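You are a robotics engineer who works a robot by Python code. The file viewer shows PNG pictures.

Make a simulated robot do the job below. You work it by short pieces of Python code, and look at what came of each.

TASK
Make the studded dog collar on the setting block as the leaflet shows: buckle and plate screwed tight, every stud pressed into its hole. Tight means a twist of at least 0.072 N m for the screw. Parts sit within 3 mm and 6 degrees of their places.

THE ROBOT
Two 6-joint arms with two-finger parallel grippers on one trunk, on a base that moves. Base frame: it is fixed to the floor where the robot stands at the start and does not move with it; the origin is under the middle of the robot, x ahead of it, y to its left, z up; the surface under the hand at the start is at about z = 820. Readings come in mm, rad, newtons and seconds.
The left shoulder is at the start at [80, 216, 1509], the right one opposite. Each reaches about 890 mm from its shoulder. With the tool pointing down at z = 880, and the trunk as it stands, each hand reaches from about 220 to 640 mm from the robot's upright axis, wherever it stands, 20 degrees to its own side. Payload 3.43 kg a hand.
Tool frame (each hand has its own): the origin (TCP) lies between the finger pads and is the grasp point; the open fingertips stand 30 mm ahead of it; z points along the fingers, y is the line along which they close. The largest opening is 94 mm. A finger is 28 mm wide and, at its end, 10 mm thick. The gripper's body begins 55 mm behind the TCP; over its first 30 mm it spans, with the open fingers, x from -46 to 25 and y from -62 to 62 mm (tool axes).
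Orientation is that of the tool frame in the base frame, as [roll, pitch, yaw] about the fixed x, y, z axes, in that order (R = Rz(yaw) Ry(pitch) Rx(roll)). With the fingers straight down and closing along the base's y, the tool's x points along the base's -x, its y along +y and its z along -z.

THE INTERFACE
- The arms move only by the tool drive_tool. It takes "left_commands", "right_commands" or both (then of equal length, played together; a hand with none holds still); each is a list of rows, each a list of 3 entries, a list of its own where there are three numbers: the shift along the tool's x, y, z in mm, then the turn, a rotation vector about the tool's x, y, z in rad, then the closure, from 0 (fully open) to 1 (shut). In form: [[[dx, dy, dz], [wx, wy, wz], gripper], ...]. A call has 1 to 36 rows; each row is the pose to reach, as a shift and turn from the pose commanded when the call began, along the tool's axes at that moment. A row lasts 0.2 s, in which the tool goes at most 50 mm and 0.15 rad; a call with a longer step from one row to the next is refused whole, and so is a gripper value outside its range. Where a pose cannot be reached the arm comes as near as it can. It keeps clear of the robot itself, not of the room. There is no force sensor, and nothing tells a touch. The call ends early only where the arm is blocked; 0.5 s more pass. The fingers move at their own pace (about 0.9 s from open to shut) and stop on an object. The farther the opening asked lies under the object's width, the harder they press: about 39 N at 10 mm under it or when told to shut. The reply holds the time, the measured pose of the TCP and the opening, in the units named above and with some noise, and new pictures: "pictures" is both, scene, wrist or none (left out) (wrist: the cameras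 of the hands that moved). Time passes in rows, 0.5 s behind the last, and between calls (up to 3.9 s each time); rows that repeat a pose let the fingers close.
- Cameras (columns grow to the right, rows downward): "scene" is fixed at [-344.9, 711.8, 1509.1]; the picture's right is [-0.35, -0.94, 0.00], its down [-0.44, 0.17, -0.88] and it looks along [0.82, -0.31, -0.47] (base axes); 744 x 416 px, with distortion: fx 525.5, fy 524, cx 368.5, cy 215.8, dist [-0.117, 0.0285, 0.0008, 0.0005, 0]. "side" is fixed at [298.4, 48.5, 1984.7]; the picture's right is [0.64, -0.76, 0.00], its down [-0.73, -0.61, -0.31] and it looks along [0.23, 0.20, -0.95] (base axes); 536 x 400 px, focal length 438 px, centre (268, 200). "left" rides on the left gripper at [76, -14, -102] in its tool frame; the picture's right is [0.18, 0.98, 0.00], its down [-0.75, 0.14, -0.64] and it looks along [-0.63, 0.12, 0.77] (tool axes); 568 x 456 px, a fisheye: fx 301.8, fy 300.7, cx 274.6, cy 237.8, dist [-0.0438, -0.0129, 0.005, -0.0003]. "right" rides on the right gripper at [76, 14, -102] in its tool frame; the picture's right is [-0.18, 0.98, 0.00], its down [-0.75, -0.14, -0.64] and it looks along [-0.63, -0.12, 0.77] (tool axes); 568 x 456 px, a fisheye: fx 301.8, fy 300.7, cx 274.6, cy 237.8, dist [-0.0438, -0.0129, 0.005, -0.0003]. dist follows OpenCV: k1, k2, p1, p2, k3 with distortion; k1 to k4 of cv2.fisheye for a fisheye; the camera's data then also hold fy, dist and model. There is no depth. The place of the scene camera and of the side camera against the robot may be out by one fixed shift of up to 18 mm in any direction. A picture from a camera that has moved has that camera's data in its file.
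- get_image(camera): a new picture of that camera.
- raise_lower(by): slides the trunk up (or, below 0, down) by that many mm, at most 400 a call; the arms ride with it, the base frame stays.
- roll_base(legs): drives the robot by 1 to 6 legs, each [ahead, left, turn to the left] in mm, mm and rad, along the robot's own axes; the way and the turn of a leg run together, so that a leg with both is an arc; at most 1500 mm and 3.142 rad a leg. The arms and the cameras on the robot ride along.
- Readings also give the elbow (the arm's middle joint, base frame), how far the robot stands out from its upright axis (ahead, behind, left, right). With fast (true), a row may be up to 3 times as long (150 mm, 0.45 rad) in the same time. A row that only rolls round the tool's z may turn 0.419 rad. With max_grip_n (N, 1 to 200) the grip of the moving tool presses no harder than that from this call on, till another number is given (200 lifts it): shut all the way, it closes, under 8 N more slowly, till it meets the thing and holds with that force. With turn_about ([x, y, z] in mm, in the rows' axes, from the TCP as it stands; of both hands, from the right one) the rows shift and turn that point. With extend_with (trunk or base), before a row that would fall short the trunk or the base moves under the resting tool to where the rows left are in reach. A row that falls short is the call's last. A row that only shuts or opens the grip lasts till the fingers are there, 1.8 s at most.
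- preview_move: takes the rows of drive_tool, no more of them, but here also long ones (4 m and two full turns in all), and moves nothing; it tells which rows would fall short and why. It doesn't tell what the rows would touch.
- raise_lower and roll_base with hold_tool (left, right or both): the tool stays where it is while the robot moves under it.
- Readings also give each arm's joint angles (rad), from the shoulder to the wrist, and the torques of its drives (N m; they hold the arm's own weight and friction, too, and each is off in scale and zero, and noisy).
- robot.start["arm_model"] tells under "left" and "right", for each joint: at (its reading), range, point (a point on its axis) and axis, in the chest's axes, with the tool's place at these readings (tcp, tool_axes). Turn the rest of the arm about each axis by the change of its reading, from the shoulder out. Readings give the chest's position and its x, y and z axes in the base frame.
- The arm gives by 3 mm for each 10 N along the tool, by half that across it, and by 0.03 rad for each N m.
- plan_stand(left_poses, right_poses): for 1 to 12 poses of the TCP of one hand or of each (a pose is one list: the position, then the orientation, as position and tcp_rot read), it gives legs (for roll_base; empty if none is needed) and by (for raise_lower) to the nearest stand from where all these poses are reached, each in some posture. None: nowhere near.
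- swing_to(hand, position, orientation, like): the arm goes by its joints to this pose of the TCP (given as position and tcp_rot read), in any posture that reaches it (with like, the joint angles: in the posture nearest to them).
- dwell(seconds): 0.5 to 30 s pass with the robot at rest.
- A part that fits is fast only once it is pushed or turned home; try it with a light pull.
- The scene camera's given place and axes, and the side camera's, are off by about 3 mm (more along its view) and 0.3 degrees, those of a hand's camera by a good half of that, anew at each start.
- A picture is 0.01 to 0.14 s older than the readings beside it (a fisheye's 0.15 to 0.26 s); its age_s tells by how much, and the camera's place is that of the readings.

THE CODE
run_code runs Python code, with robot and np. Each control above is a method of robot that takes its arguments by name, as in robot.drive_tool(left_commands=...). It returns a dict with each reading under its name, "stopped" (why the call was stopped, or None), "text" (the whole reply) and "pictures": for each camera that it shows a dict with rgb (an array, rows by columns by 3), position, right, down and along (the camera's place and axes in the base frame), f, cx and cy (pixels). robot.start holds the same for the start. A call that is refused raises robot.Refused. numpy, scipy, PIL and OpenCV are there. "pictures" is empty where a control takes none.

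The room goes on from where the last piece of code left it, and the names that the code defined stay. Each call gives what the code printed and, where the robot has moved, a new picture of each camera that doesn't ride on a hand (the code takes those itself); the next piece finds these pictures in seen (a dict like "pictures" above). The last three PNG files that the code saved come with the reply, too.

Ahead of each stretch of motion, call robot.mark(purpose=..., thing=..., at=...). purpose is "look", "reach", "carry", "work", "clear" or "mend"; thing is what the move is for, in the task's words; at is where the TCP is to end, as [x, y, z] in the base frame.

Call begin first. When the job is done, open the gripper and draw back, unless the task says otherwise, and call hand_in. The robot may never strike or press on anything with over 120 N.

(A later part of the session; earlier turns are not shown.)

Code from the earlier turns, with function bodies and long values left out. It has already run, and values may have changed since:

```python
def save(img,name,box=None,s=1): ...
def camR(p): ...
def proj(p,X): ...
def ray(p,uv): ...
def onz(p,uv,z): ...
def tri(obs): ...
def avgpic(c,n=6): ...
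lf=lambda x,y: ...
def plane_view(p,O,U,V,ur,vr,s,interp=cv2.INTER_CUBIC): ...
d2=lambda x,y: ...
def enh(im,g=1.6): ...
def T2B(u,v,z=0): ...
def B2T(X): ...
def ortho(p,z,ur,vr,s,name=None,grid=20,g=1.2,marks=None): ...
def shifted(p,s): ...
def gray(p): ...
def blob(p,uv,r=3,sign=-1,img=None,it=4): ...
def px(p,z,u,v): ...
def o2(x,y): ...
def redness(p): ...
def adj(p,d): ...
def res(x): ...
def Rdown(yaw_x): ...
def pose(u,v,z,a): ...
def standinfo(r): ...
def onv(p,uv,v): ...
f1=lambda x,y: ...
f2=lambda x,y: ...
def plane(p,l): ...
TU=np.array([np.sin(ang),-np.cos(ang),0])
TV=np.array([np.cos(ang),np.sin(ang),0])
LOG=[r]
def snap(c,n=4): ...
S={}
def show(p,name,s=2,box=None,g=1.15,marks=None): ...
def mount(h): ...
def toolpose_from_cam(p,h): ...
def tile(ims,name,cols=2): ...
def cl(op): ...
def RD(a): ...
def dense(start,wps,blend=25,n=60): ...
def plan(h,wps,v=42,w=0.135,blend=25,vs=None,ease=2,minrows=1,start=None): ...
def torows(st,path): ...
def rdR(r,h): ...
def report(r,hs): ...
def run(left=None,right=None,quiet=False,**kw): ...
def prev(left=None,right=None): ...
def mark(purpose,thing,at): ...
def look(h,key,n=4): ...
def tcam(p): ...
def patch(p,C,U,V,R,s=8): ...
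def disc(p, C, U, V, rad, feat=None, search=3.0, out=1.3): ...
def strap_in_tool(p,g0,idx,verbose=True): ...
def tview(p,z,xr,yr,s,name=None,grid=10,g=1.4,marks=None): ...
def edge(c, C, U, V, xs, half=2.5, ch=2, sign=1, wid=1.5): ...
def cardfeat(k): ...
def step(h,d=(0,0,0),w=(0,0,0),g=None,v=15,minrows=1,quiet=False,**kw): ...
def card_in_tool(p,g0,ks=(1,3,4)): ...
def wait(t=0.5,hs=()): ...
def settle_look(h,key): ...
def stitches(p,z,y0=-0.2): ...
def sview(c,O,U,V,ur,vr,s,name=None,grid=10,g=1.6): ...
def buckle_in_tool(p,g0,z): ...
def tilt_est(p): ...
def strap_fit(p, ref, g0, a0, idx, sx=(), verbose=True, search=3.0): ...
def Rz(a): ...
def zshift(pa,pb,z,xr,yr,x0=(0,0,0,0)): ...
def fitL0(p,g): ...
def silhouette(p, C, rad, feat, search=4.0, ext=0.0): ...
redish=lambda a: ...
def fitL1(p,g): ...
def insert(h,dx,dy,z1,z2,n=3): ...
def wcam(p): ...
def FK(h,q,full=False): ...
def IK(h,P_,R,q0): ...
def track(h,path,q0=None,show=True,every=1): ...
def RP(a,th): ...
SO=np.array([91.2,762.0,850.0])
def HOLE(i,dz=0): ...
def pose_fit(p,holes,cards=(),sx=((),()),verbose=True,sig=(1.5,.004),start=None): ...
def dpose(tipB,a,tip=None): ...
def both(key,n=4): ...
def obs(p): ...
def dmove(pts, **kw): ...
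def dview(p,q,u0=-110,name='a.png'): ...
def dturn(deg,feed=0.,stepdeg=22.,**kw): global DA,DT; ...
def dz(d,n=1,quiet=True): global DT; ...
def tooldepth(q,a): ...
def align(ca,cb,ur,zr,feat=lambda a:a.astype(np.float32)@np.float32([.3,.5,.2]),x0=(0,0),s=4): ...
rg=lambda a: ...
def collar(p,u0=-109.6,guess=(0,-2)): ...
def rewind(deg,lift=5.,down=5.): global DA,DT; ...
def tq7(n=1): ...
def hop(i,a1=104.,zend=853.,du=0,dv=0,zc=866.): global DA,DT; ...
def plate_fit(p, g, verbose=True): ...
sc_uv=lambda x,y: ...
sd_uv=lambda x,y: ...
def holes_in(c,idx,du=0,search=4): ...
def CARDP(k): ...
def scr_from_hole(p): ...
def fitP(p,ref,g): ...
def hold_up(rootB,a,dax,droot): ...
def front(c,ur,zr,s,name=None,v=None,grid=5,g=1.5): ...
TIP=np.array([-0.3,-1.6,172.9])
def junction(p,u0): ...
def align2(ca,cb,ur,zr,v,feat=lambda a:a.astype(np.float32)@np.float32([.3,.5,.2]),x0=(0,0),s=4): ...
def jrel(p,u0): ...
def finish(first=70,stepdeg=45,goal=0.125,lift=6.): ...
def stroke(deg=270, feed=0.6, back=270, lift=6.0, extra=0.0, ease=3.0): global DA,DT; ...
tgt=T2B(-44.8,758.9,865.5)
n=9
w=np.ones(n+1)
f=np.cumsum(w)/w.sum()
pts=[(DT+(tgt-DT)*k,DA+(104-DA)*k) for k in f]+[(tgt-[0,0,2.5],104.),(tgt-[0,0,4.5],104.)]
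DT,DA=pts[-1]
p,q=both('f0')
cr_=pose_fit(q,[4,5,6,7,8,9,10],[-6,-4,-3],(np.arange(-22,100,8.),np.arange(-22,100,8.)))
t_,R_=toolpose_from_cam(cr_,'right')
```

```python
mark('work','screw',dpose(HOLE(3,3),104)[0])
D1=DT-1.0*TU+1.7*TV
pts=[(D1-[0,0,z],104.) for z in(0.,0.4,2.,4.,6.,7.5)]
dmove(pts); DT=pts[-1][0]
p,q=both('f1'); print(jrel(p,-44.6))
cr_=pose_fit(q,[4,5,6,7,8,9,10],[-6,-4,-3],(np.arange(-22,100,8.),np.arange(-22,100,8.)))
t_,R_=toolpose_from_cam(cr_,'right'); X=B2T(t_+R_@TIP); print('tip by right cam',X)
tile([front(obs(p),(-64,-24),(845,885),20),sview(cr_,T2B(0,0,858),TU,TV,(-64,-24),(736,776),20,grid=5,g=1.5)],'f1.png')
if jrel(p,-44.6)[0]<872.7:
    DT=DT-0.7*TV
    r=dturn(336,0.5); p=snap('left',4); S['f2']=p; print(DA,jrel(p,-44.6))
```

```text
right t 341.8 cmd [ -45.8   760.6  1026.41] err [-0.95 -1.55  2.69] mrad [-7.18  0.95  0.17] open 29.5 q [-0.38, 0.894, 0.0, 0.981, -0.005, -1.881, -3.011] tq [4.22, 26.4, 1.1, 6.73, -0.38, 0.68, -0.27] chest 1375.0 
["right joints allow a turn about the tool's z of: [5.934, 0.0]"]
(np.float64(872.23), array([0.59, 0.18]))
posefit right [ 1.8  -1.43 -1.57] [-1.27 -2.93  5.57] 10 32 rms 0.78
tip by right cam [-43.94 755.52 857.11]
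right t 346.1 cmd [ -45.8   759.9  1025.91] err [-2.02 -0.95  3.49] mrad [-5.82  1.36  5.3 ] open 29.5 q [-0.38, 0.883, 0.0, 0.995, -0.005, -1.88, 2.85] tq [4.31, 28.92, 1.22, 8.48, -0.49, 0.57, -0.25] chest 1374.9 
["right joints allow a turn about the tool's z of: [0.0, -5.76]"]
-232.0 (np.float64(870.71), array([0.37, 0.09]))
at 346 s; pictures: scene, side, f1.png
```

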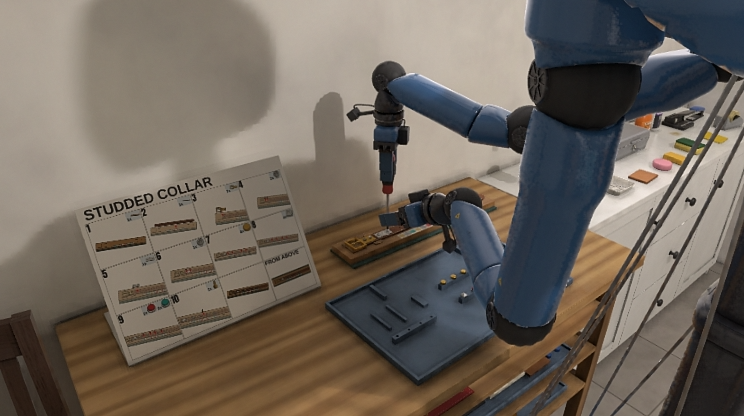

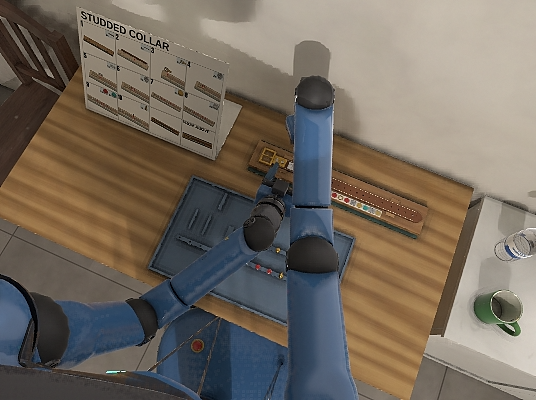

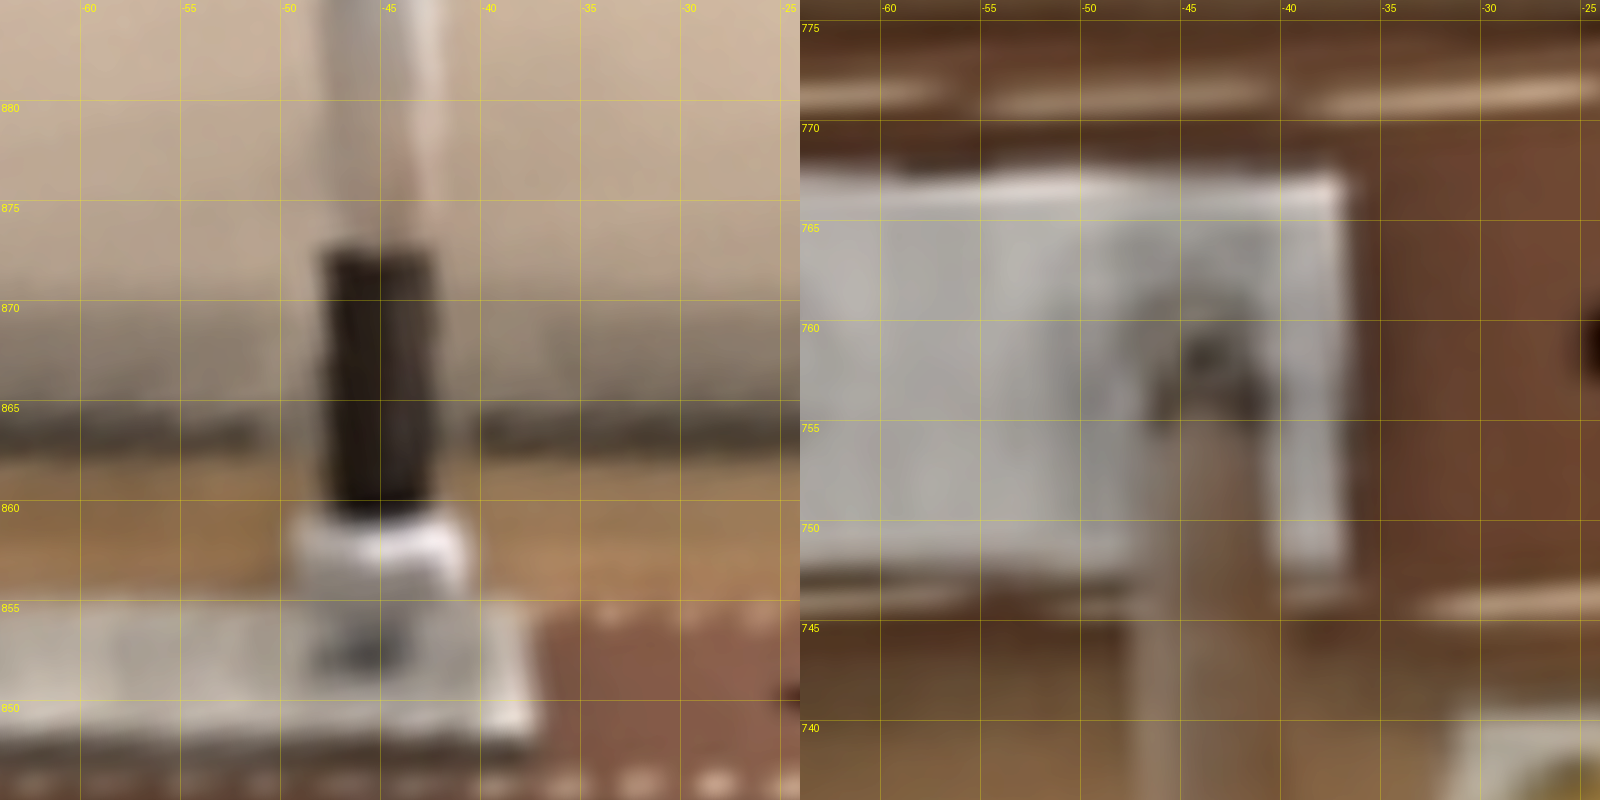

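```python
DT=DT+0.5*TU-0.6*TV
for j in range(4):
    r=stroke(270,0.55,lift=6.)
    p=snap('left',4); S['f%d'%(j+3)]=p; jz=jrel(p,-44.6)[0]
    print(round(r['time'],1),DA,B2T(DT),r['right_joint torques'],jz,r['right_opening'])
    if jz<868.3 or r['right_joint torques'][6]>-0.12: break
tile([front(obs(S['f2']),(-80,-35),(845,885),18),front(obs(p),(-80,-35),(845,885),18)],'f6.png')
```

```text
["right joints allow a turn about the tool's z of: [0.0, -5.76]"]
352.6 -232.0 [-45.3  759.3  852.45] [2.87, 28.42, 1.3, 8.02, 0.02, 0.37, -0.29] 870.19 29.5
["right joints allow a turn about the tool's z of: [0.0, -5.76]"]
359.1 -232.0 [-45.3 759.3 851.9] [4.17, 29.31, 0.73, 9.03, -0.32, 0.19, -0.33] 869.7 29.5
["right joints allow a turn about the tool's z of: [0.0, -5.76]"]
365.7 -232.0 [-45.3  759.3  851.35] [2.79, 30.47, 0.87, 8.77, -0.33, 0.44, -0.21] 869.05 29.5
["right joints allow a turn about the tool's z of: [0.0, -5.76]"]
372.4 -232.0 [-45.3 759.3 850.8] [3.08, 29.37, 0.95, 8.98, -0.31, 0.02, -0.23] 868.44 29.5
at 372 s; pictures: scene, side, f6.png
```

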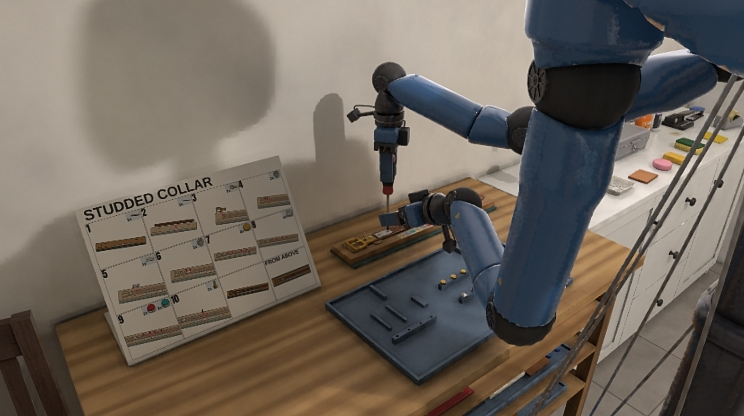

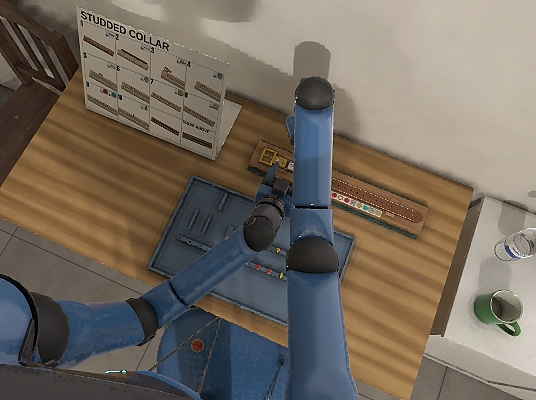

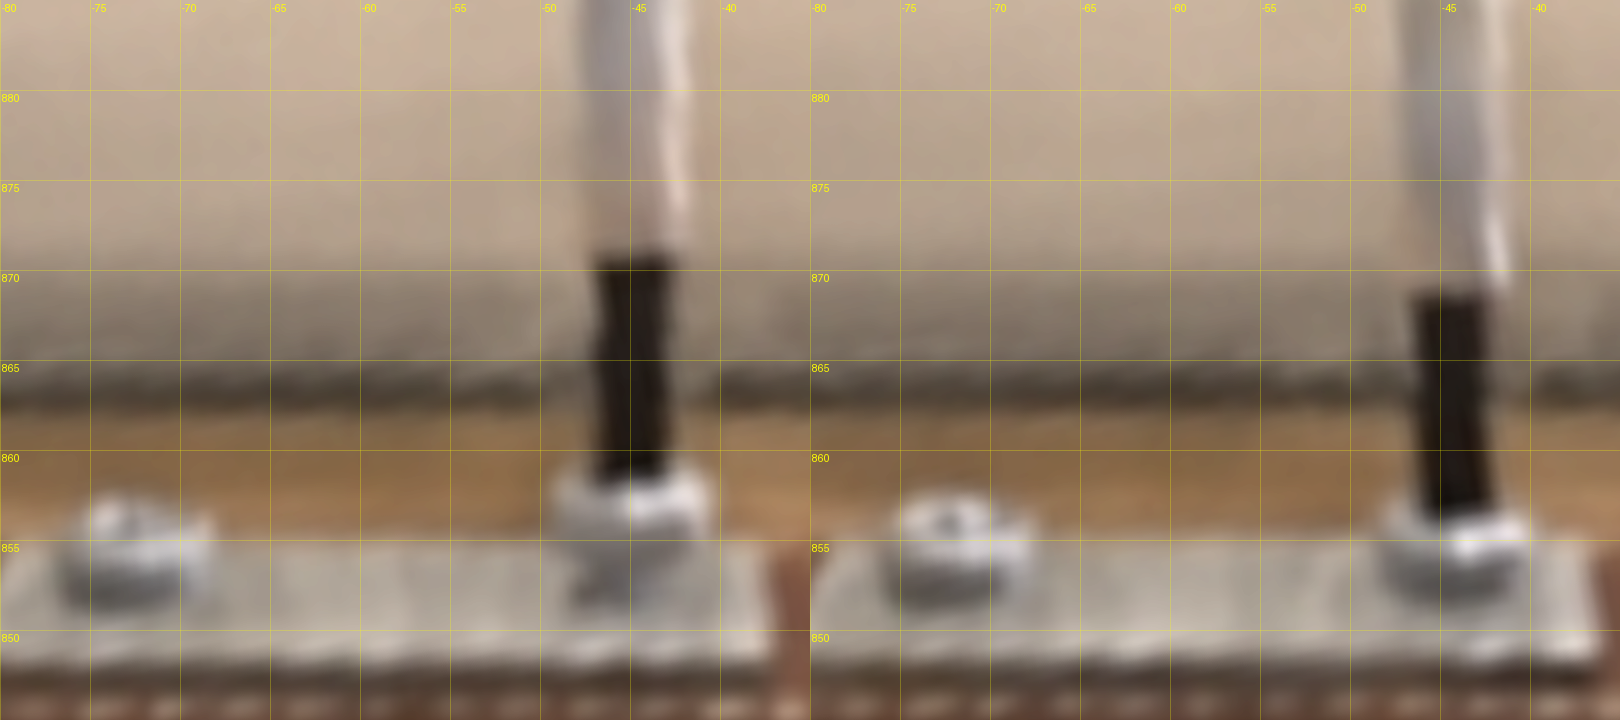

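```python
DT=DT-[0,0,0.4]
ok=finish(225,45,0.135)
p=snap('left',4); print(ok,jrel(p,-44.6))
if not ok:
    ok=finish(60,28,0.135); p=snap('left',4); print(ok,jrel(p,-44.6))
S['f8']=p
front(obs(p),(-105,-15),(843,890),14,'f8.png')
```

```text
["right joints allow a turn about the tool's z of: [0.873, -5.061]"]
380.5 -187.0 [0.14 0.16 0.07 0.07 0.02] 0.095
["right joints allow a turn about the tool's z of: [0.524, -5.411]"]
383.4 -211.0 [0.18 0.18 0.18 0.14 0.1 ] 0.155
True (np.float64(868.0), array([0.82, 0.11]))
at 383 s; pictures: scene, side, f8.png
```

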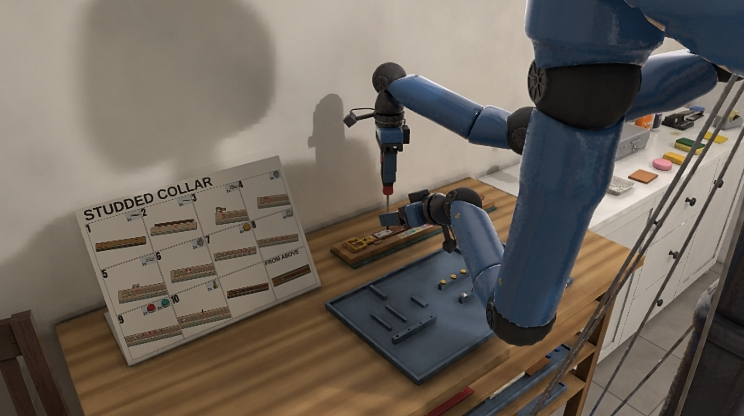

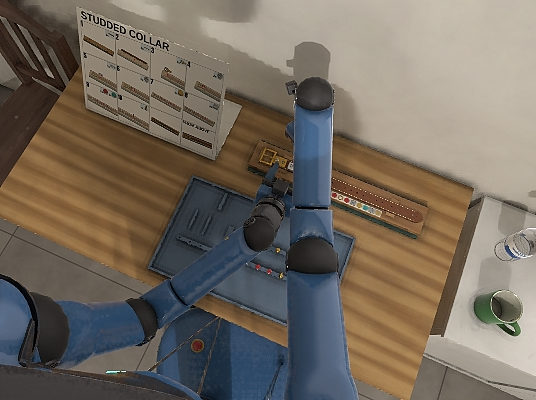

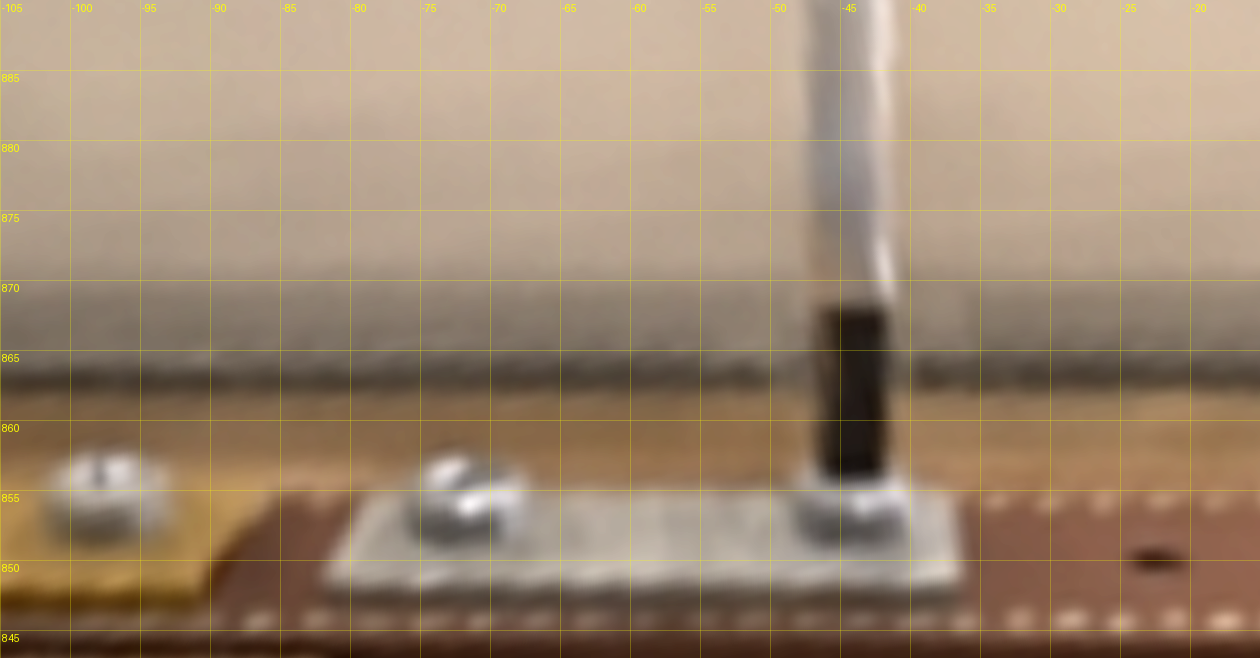

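```python
ims=[]
for k,du,dv in(('B1',146.3,-3.2),('B2',146.3,-3.2),('B3',8,-1.3),('B4',-4.5,-4.8)):
    ims.append(sview(wcam(S[k]),T2B(du,dv,855),TU,TV,(-118,-84),(753,771),24,None,5,1.2))
tile(ims,'rec.png',2)
```

```text
at 383 s; pictures: rec.png
```

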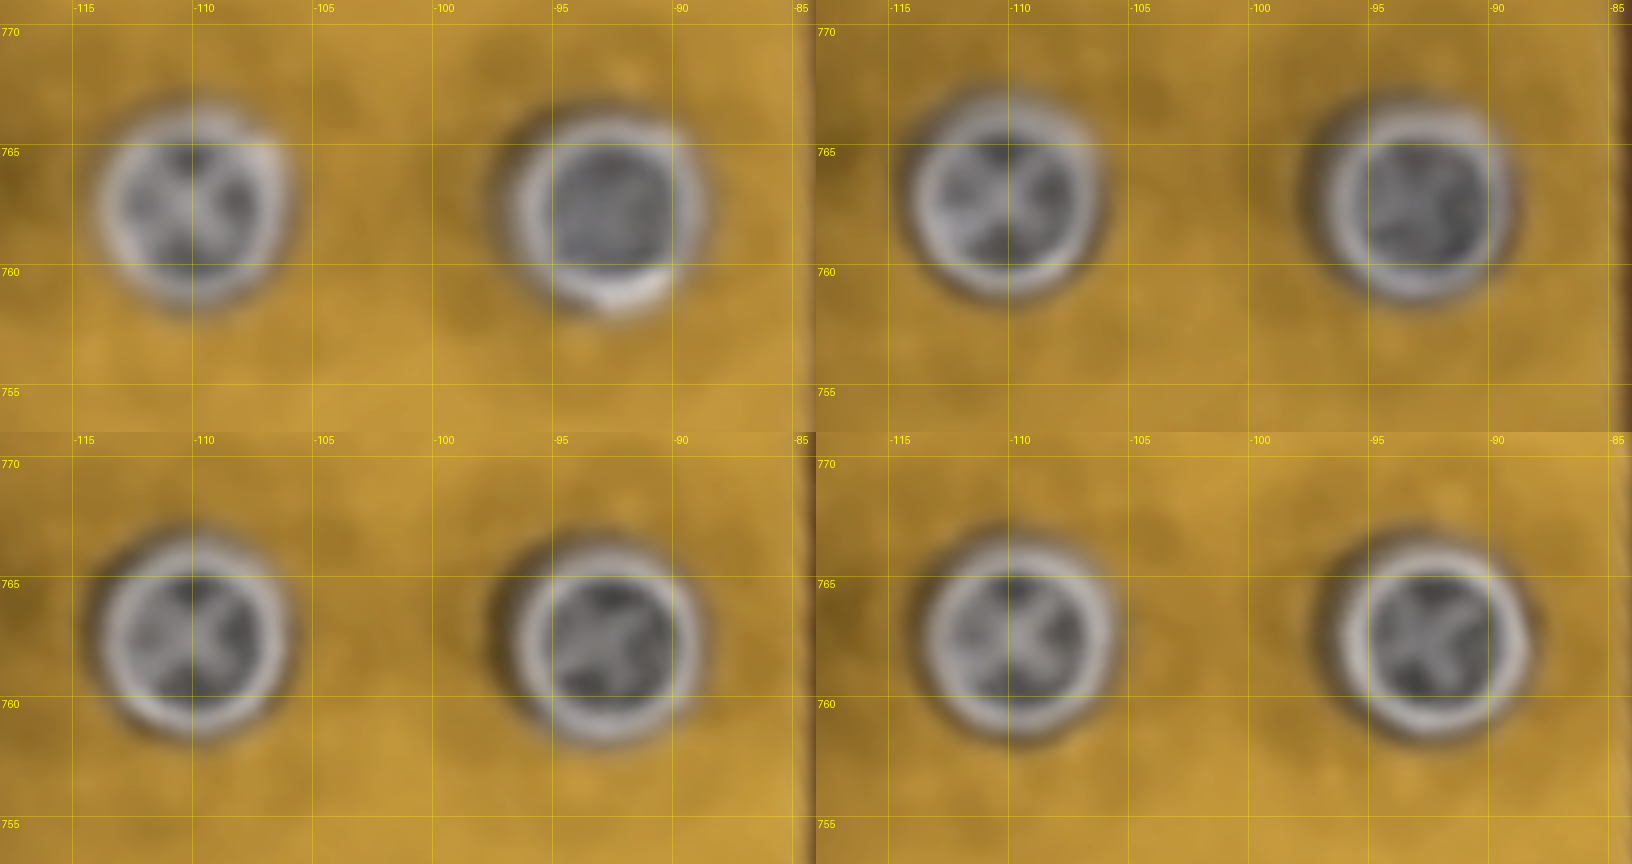

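```python
def unbit():
    global DT,DA
    pts=[(DT,DA+4),(DT,DA+4)]+[(DT+[0,0,z],DA+4) for z in(3,7,11,13)]
    r=dmove(pts); DT,DA=pts[-1]
    p=snap('left',3); st=align2(obs(S['O1']),obs(p),(-160,-125),(828,849),SO[1]); print('static',st,'q2',r['right_joint torques'][1])
    assert abs(st[1])<1.0 and r['right_joint torques'][1]<37
    return p
def hop2(i,a1,du=-0.8,dv=2.7,zh=857.8):
    global DT,DA
    tgt=HOLE(i,0)+du*TU+dv*TV; tgt[2]=DT[2]
    n=max(4,int(np.ceil(abs(a1-DA)/22.))); w=np.ones(n+1); w[0]=w[-1]=.5; f=np.cumsum(w)/w.sum()
    pts=[(DT+(tgt-DT)*k,DA+(a1-DA)*k) for k in f]+[(np.r_[tgt[:2],z],a1) for z in((tgt[2]+zh)/2,zh)]
    r=dmove(pts,fast=True); DT,DA=pts[-1]; return r
mark('clear','screw',dpose(DT+[0,0,13],DA)[0])
unbit()
mark('mend','screw',dpose(HOLE(1,1),-47)[0])
hop2(1,-47.)
p,q=both('g0')
u1=B2T(HOLE(1))[0]
cr_=pose_fit(q,[4,5,6,7,8,9,10],[-6,-4,-3],(np.arange(-22,60,8.),np.arange(-22,60,8.)))
tile([front(obs(p),(u1-20,u1+20),(845,885),20),sview(cr_,T2B(0,0,855.5),TU,TV,(u1-20,u1+20),(736,776),20,grid=5,g=1.5)],'g0.png')
t_,R_=toolpose_from_cam(cr_,'right'); print('tip by right cam',B2T(t_+R_@TIP),'hole',B2T(HOLE(1)))
```

```text
right t 384.8 cmd [ -45.3   759.3  1035.75] err [-1.36 -1.01 -1.25] mrad [ 0.01  3.66 -4.03] open 29.5 q [-0.377, 0.878, 0.0, 1.031, -0.002, -1.901, 2.421] tq [3.51, 32.13, 0.87, 10.5, -0.15, -0.13, -0.27] chest 1374.1 
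["right joints allow a turn about the tool's z of: [0.524, -5.411]"]
static [0.63 0.17] q2 32.13
right t 387.3 cmd [ -99.    759.1  1030.71] err [-0.04  0.71 -1.11] mrad [ 1.53 -4.95  1.64] open 29.5 q [-0.456, 0.977, 0.0, 0.817, 0.003, -1.799, -0.297] tq [3.15, 33.97, 1.05, 10.14, 0.04, -0.09, -0.19] chest 1374.1 
["right joints allow a turn about the tool's z of: [3.316, -2.618]"]
posefit right [ 0.66 -0.2  -1.32] [-0.68 -0.91  0.94] 8 22 rms 0.96
tip by right cam [-99.46 759.28 857.85] hole [-98.2 756.4 850. ]
at 388 s; pictures: scene, side, g0.png
```

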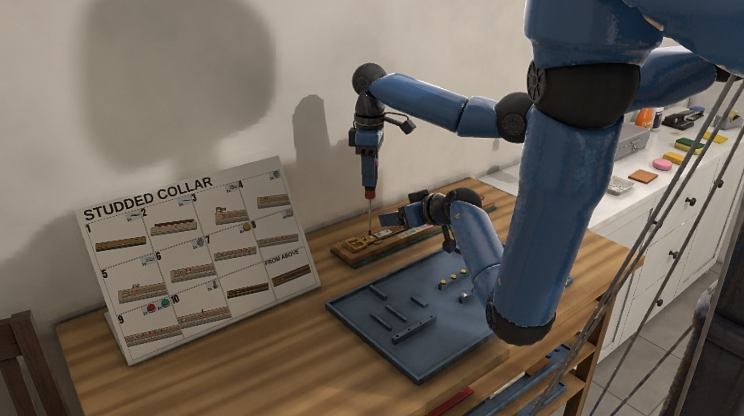

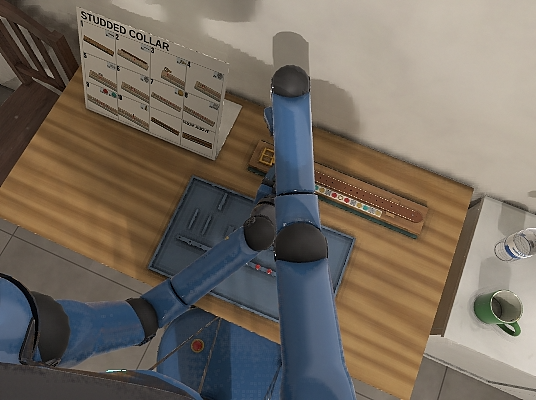

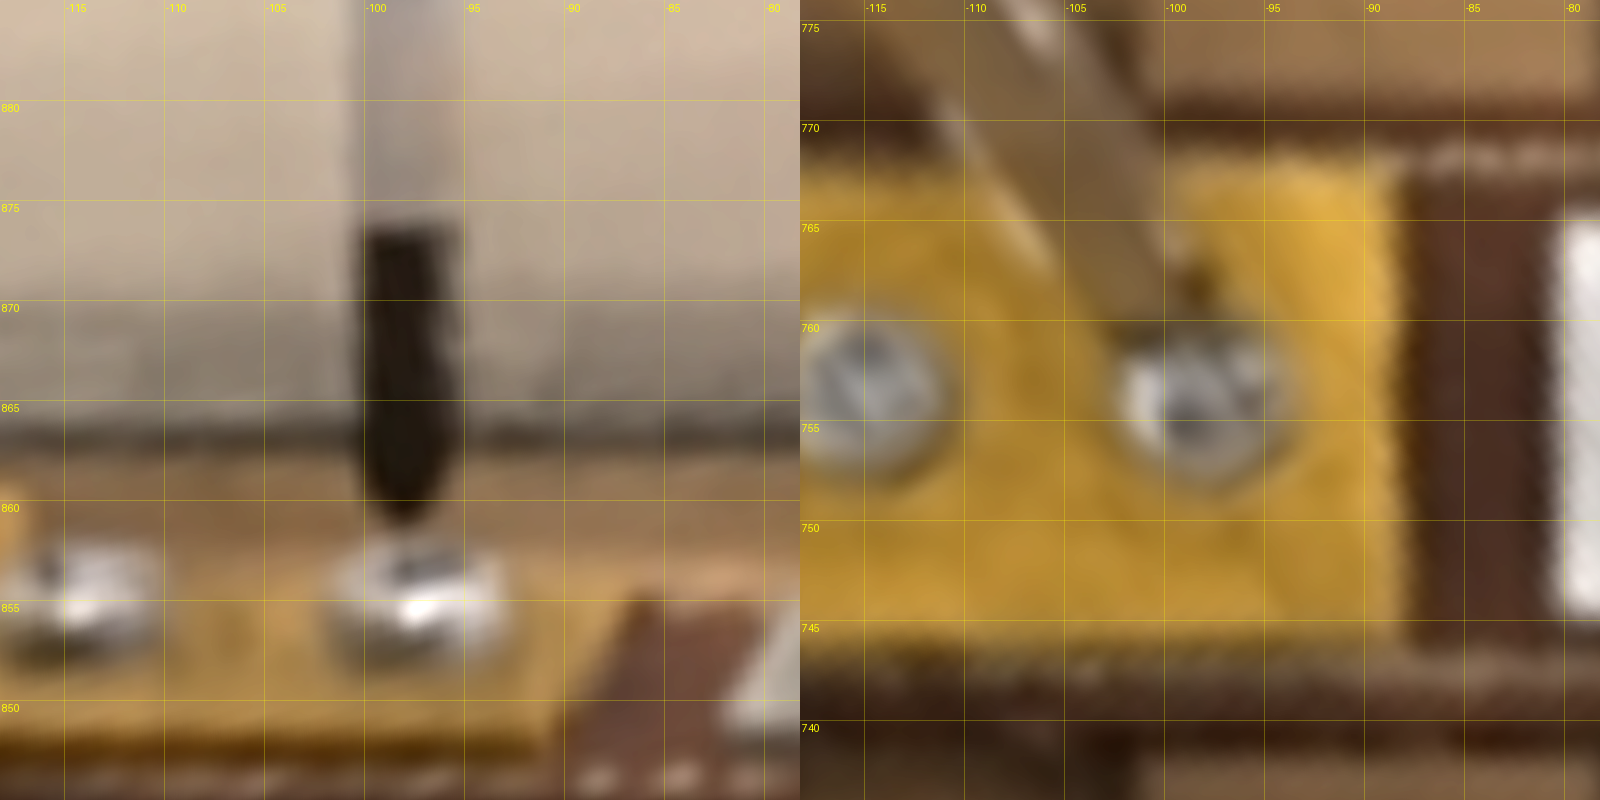

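```python
TIP=np.array([-2.3,-1.6,172.9])
D1=T2B(-99.1,757.6,857.8)
pts=[(D1-[0,0,z],DA) for z in(0.,0.3,2.,4.,6.,8.)]
dmove(pts); DT=pts[-1][0]
p,q=both('g1'); print(jrel(p,-98.2))
cr_=pose_fit(q,[4,5,6,7,8,9,10],[-6,-4,-3],(np.arange(-22,60,8.),np.arange(-22,60,8.)))
t_,R_=toolpose_from_cam(cr_,'right'); X=B2T(t_+R_@TIP+R_@[2,0,0]); print('tip by right cam',X)
tile([front(obs(p),(u1-20,u1+20),(845,885),20),sview(cr_,T2B(0,0,855.5),TU,TV,(u1-20,u1+20),(736,776),20,grid=5,g=1.5)],'g1.png')
def retighten(u0,goal=0.125,d=22):
    while DA-d>-232.1:
        dturn(d,0.0,stepdeg=23,quiet=True); t=tq7(1)
        if t.mean()>0.07: t=np.r_[t,tq7(2)[1:]]
        p=snap('left',3); print(round(LOG[-1]['time'],1),DA,t.round(2),t.mean().round(3),jrel(p,u0)[0])
        if t.mean()>=goal: return True
    return False
if jrel(p,-98.2)[0]<869.5: print(retighten(-98.2))
```

```text
right t 389.3 cmd [ -99.1   757.6  1022.72] err [-0.85  0.91  5.78] mrad [ 0.14  4.69 -1.47] open 29.5 q [-0.456, 0.984, 0.0, 0.794, 0.009, -1.794, -0.295] tq [2.35, 24.54, 1.08, 5.94, -0.1, 0.08, -0.24] chest 1373.5 
["right joints allow a turn about the tool's z of: [3.316, -2.618]"]
(np.float64(870.48), array([0.91, 0.25]))
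posefit right [ 0.26  0.06 -1.29] [-0.08 -0.52  4.51] 8 22 rms 0.95
tip by right cam [-99.47 755.2  855.8 ]
at 390 s; pictures: scene, side, g1.png
```

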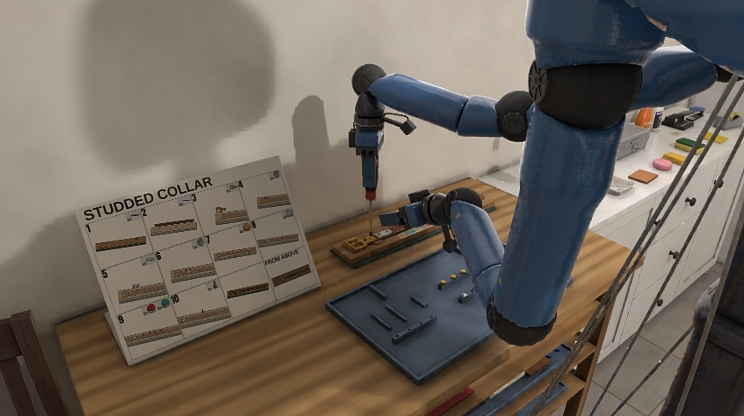

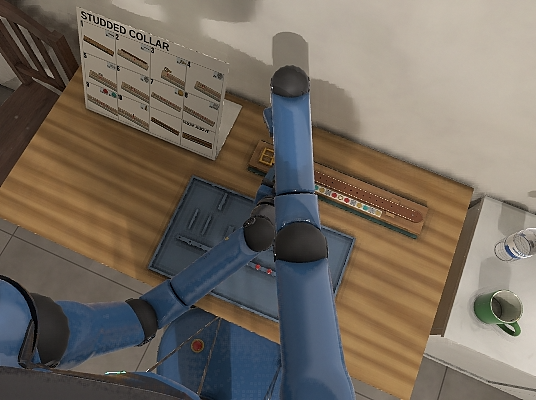

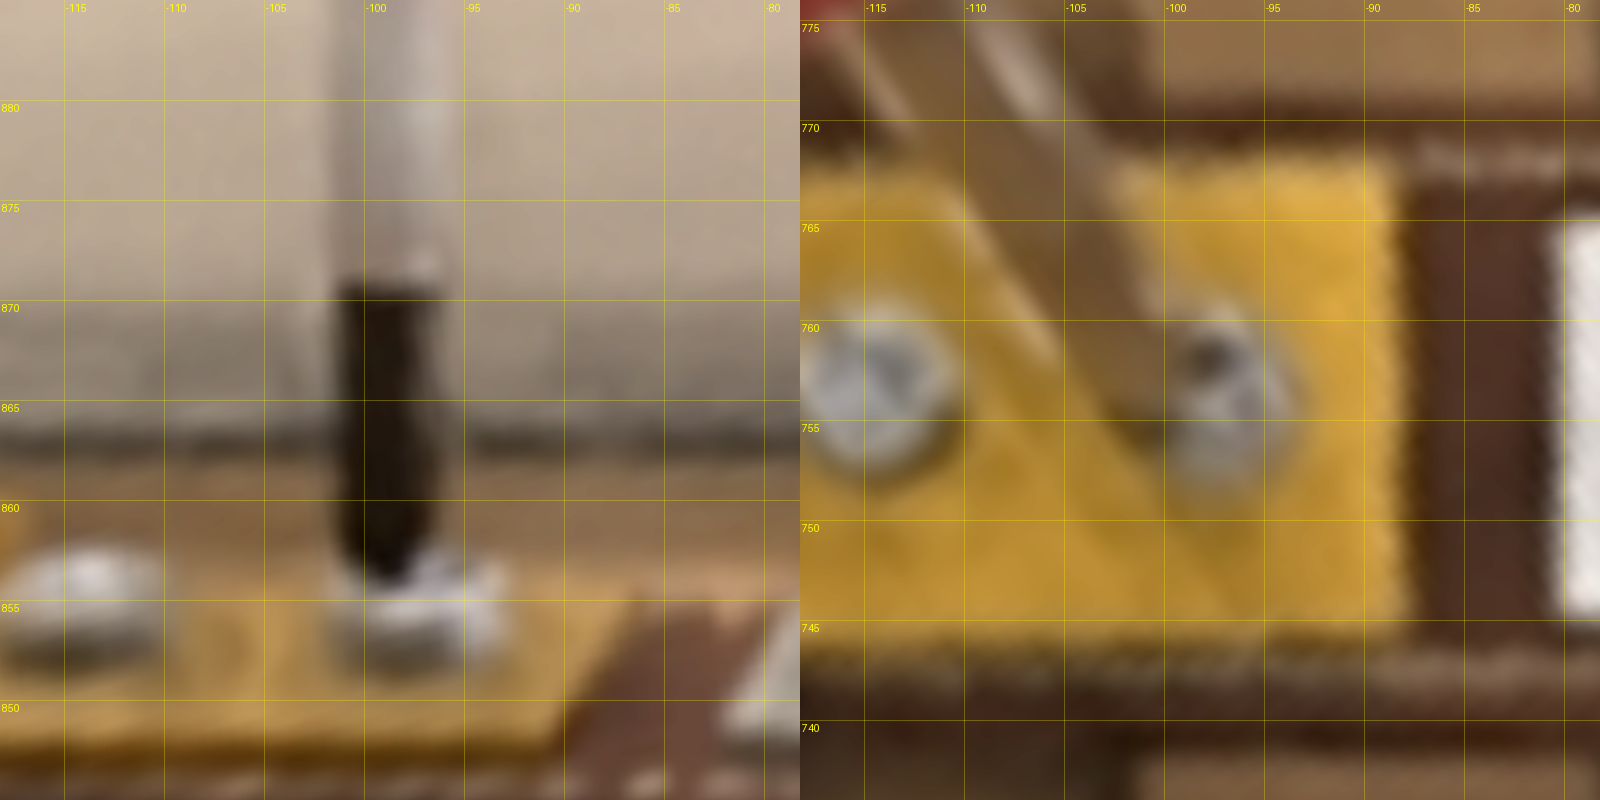

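```python
D2=T2B(-97.6,758.4,0)
pts=[(np.r_[DT[:2],853.5],DA),(np.r_[DT[:2],856.6],DA),(np.r_[D2[:2],856.6],DA)]+[(np.r_[D2[:2],z],DA) for z in(856,854,852,849.8)]
dmove(pts); DT=pts[-1][0]
p,q=both('g2'); print(jrel(p,-98.2))
cr_=pose_fit(q,[4,5,6,7,8,9,10],[-6,-4,-3],(np.arange(-22,60,8.),np.arange(-22,60,8.)))
t_,R_=toolpose_from_cam(cr_,'right'); X=B2T(t_+R_@TIP+R_@[2,0,0]); print('tip by right cam',X)
tile([front(obs(p),(u1-20,u1+20),(845,885),20),sview(cr_,T2B(0,0,855.5),TU,TV,(u1-20,u1+20),(736,776),20,grid=5,g=1.5)],'g2b.png')
if jrel(p,-98.2)[0]<869.5: print(retighten(-98.2))
```

```text
right t 391.4 cmd [ -97.6   758.4  1022.72] err [-1.35 -0.39  3.98] mrad [3.74 6.69 0.55] open 29.5 q [-0.452, 0.981, 0.0, 0.798, 0.01, -1.787, -0.298] tq [3.48, 26.54, 0.66, 6.9, -0.28, -0.26, -0.22] chest 1373.4 
["right joints allow a turn about the tool's z of: [3.316, -2.618]"]
(np.float64(868.91), array([0.96, 0.27]))
posefit right [ 0.54  0.32 -1.55] [ 0.05 -1.29  2.87] 8 22 rms 0.99
tip by right cam [-98.73 757.32 854.17]
["right joints allow a turn about the tool's z of: [2.793, -2.967]"]
393.9 -69.0 [0.12 0.06 0.02 0.01] 0.055 868.07
["right joints allow a turn about the tool's z of: [2.443, -3.491]"]
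396.1 -91.0 [0.08 0.1  0.1  0.01] 0.075 868.07
["right joints allow a turn about the tool's z of: [2.094, -3.84]"]
398.4 -113.0 [0.14 0.07 0.12 0.12] 0.11 868.0
["right joints allow a turn about the tool's z of: [1.745, -4.189]"]
400.7 -135.0 [0.2  0.12 0.12 0.1 ] 0.135 867.91
True
at 401 s; pictures: scene, side, g2b.png
```

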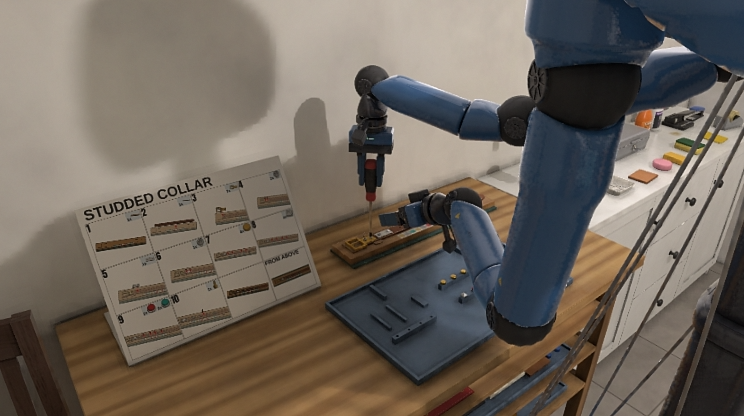

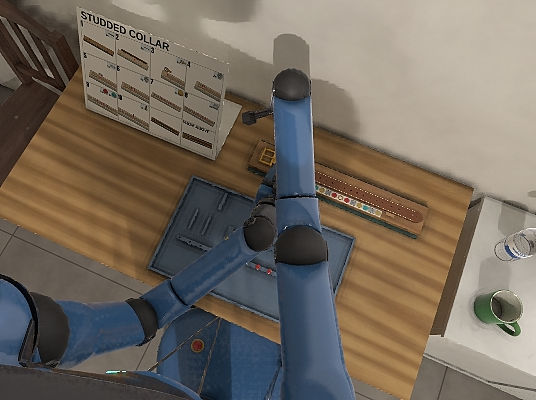

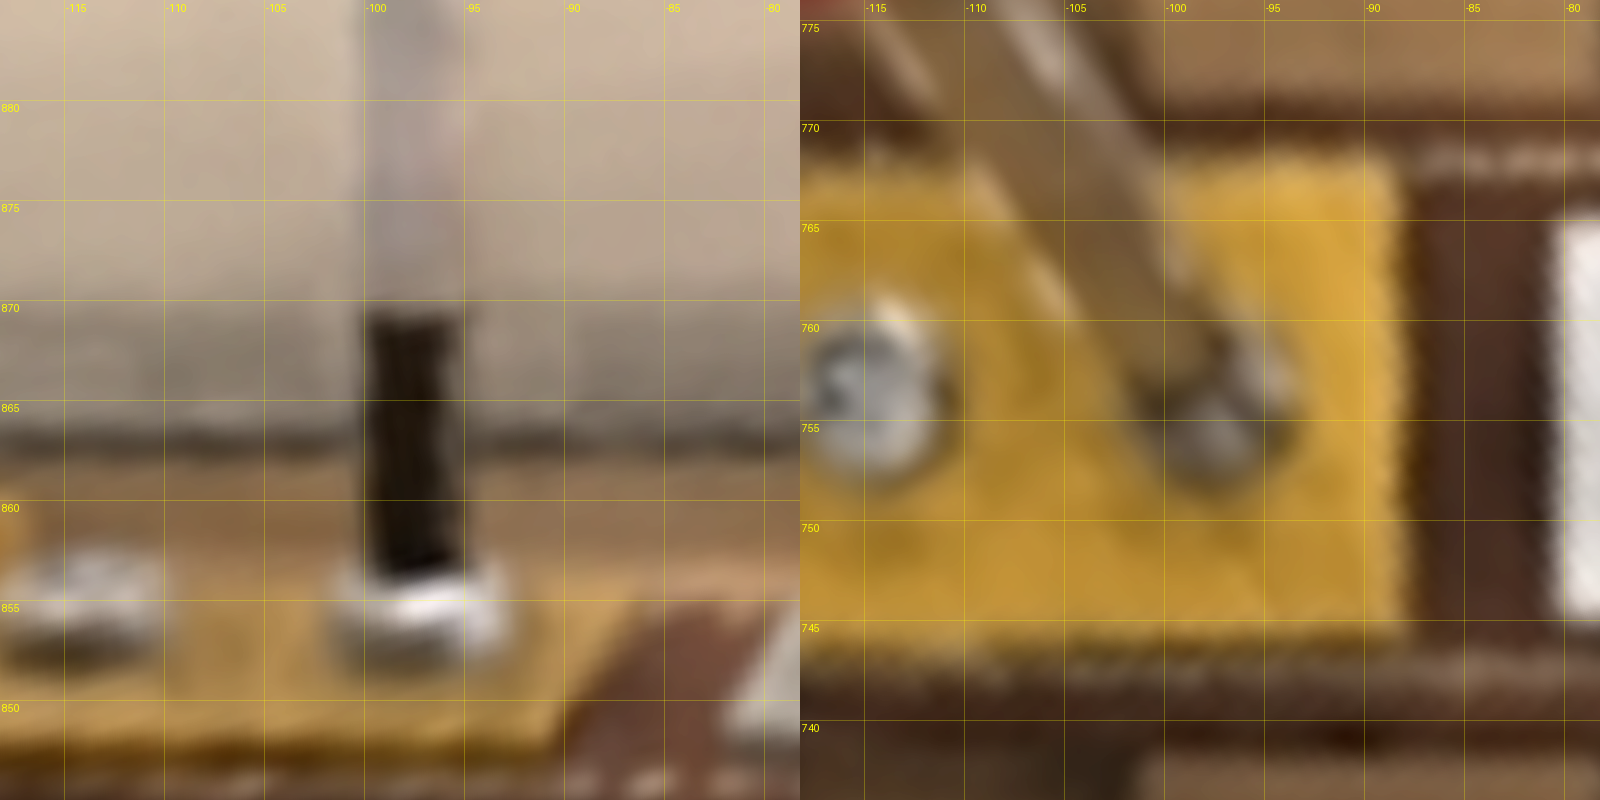

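```python
dturn(22,0.0,stepdeg=23,quiet=True); t=tq7(3); print(DA,t,t.mean())
mark('clear','screw',dpose(DT+[0,0,13],DA)[0])
unbit()
mark('mend','screw',dpose(HOLE(0,1),-122)[0])
hop2(0,-122.,du=0.2,dv=1.6)
p,q=both('g3')
u0=B2T(HOLE(0))[0]
cr_=pose_fit(q,[4,5,6,7,8,9,10],[-6,-4,-3],(np.arange(-22,60,8.),np.arange(-22,60,8.)))
tile([front(obs(p),(u0-20,u0+20),(845,885),20),sview(cr_,T2B(0,0,855.5),TU,TV,(u0-20,u0+20),(736,776),20,grid=5,g=1.5)],'g3c.png')
t_,R_=toolpose_from_cam(cr_,'right'); print('tip by right cam',B2T(t_+R_@TIP+R_@[2,0,0]),'hole',B2T(HOLE(0)))
```

```text
["right joints allow a turn about the tool's z of: [1.396, -4.538]"]
-157.0 [0.2  0.21 0.14 0.23] 0.19749999999999998
right t 404.3 cmd [ -97.6   758.4  1035.72] err [-1.24 -1.06 -0.42] mrad [2.22 0.79 0.4 ] open 29.5 q [-0.452, 0.96, 0.0, 0.867, 0.012, -1.817, 1.553] tq [2.13, 34.75, 0.74, 10.51, -0.01, -0.16, -0.2] chest 1371.9 
["right joints allow a turn about the tool's z of: [1.396, -4.538]"]
static [0.52 0.11] q2 34.75
right t 406.0 cmd [-115.    758.   1030.72] err [-0.7  -0.82 -1.12] mrad [-3.7  -0.82 -0.58] open 29.5 q [-0.475, 1.0, 0.0, 0.77, 0.016, -1.77, 1.035] tq [2.57, 34.42, 0.87, 9.66, 0.05, -0.04, -0.2] chest 1371.9 
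["right joints allow a turn about the tool's z of: [1.92, -4.014]"]
posefit right [ 2.73 -0.28 -0.72] [-1.88 -1.52  6.04] 9 21 rms 1.12
tip by right cam [-114.24  755.88  857.63] hole [-115.2  756.4  850. ]
at 407 s; pictures: scene, side, g3c.png
```

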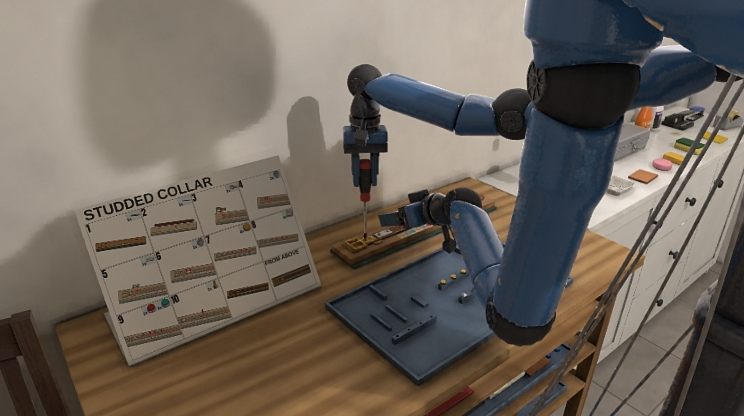

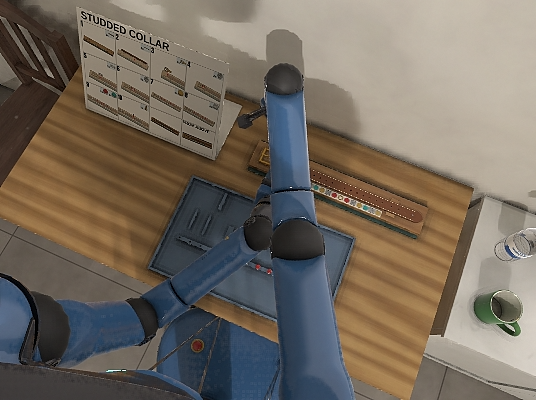

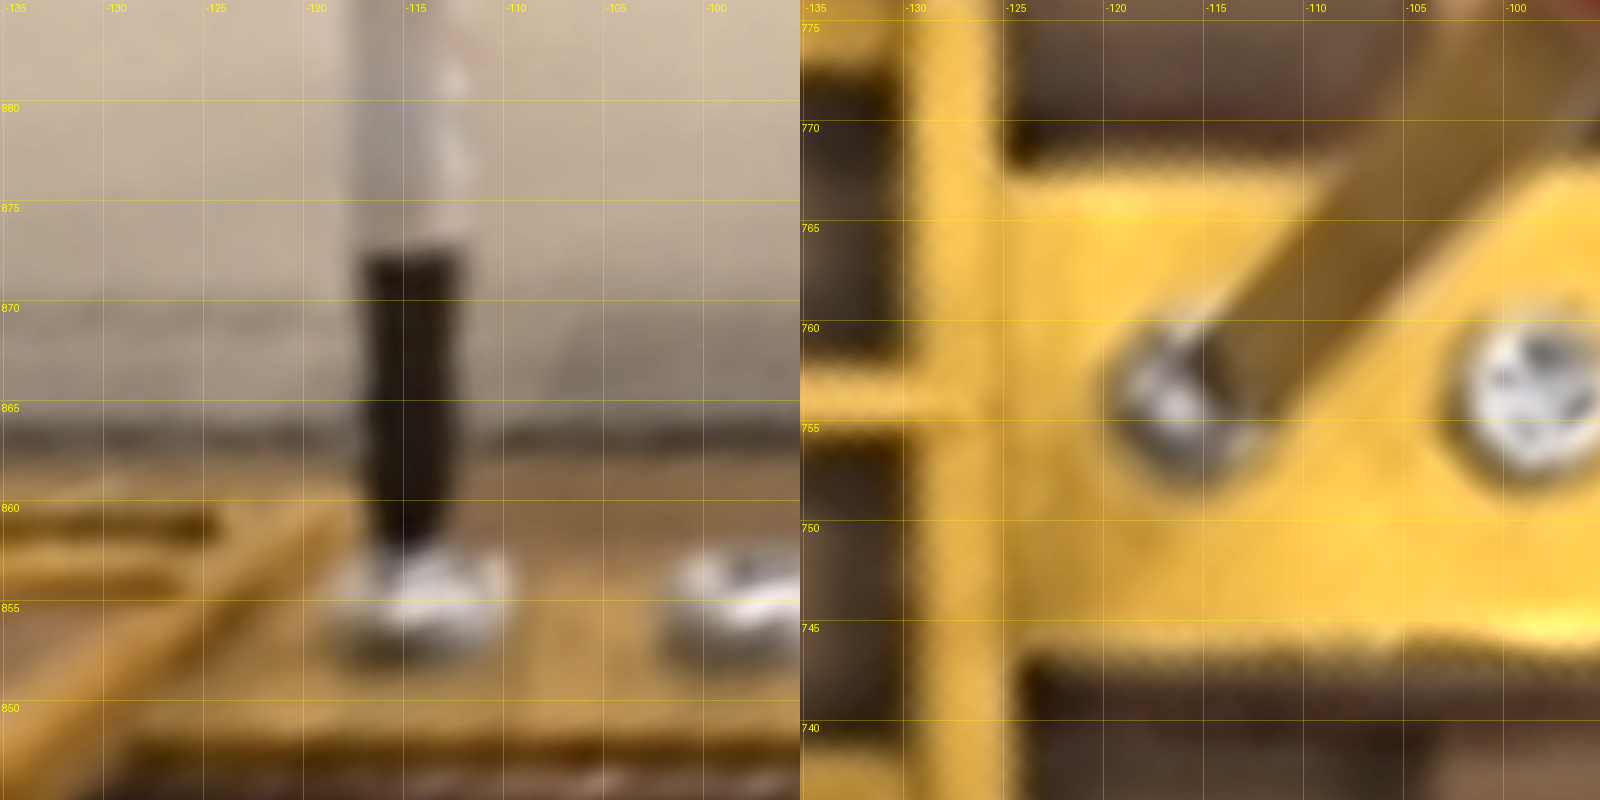

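```python
D1=DT+1.1*TV
pts=[(D1-[0,0,z],DA) for z in(0.,0.5,2.,4.,6.,8.)]
dmove(pts); DT=pts[-1][0]
p=snap('left',4); S['g4']=p; j=jrel(p,-115.2); print(j)
front(obs(p),(u0-20,u0+20),(845,885),14,'g4c.png')
if j[0]<869.5: print(retighten(-115.2,0.135))
```

```text
right t 408.2 cmd [-115.    759.1  1022.72] err [-1.59 -0.71  3.58] mrad [ 1.6  -1.78 -0.61] open 29.5 q [-0.475, 1.009, 0.0, 0.74, 0.014, -1.749, 1.035] tq [2.75, 27.58, 1.0, 7.02, 0.09, 0.15, -0.26] chest 1373.8 
["right joints allow a turn about the tool's z of: [1.92, -4.014]"]
(np.float64(868.91), array([0.61, 0.09]))
["right joints allow a turn about the tool's z of: [1.571, -4.363]"]
410.3 -144.0 [0.14 0.16 0.07 0.1 ] 0.118 868.05
["right joints allow a turn about the tool's z of: [1.047, -4.712]"]
412.4 -166.0 [0.24 0.22 0.2  0.2 ] 0.215 867.97
True
at 412 s; pictures: scene, side, g4c.png
```

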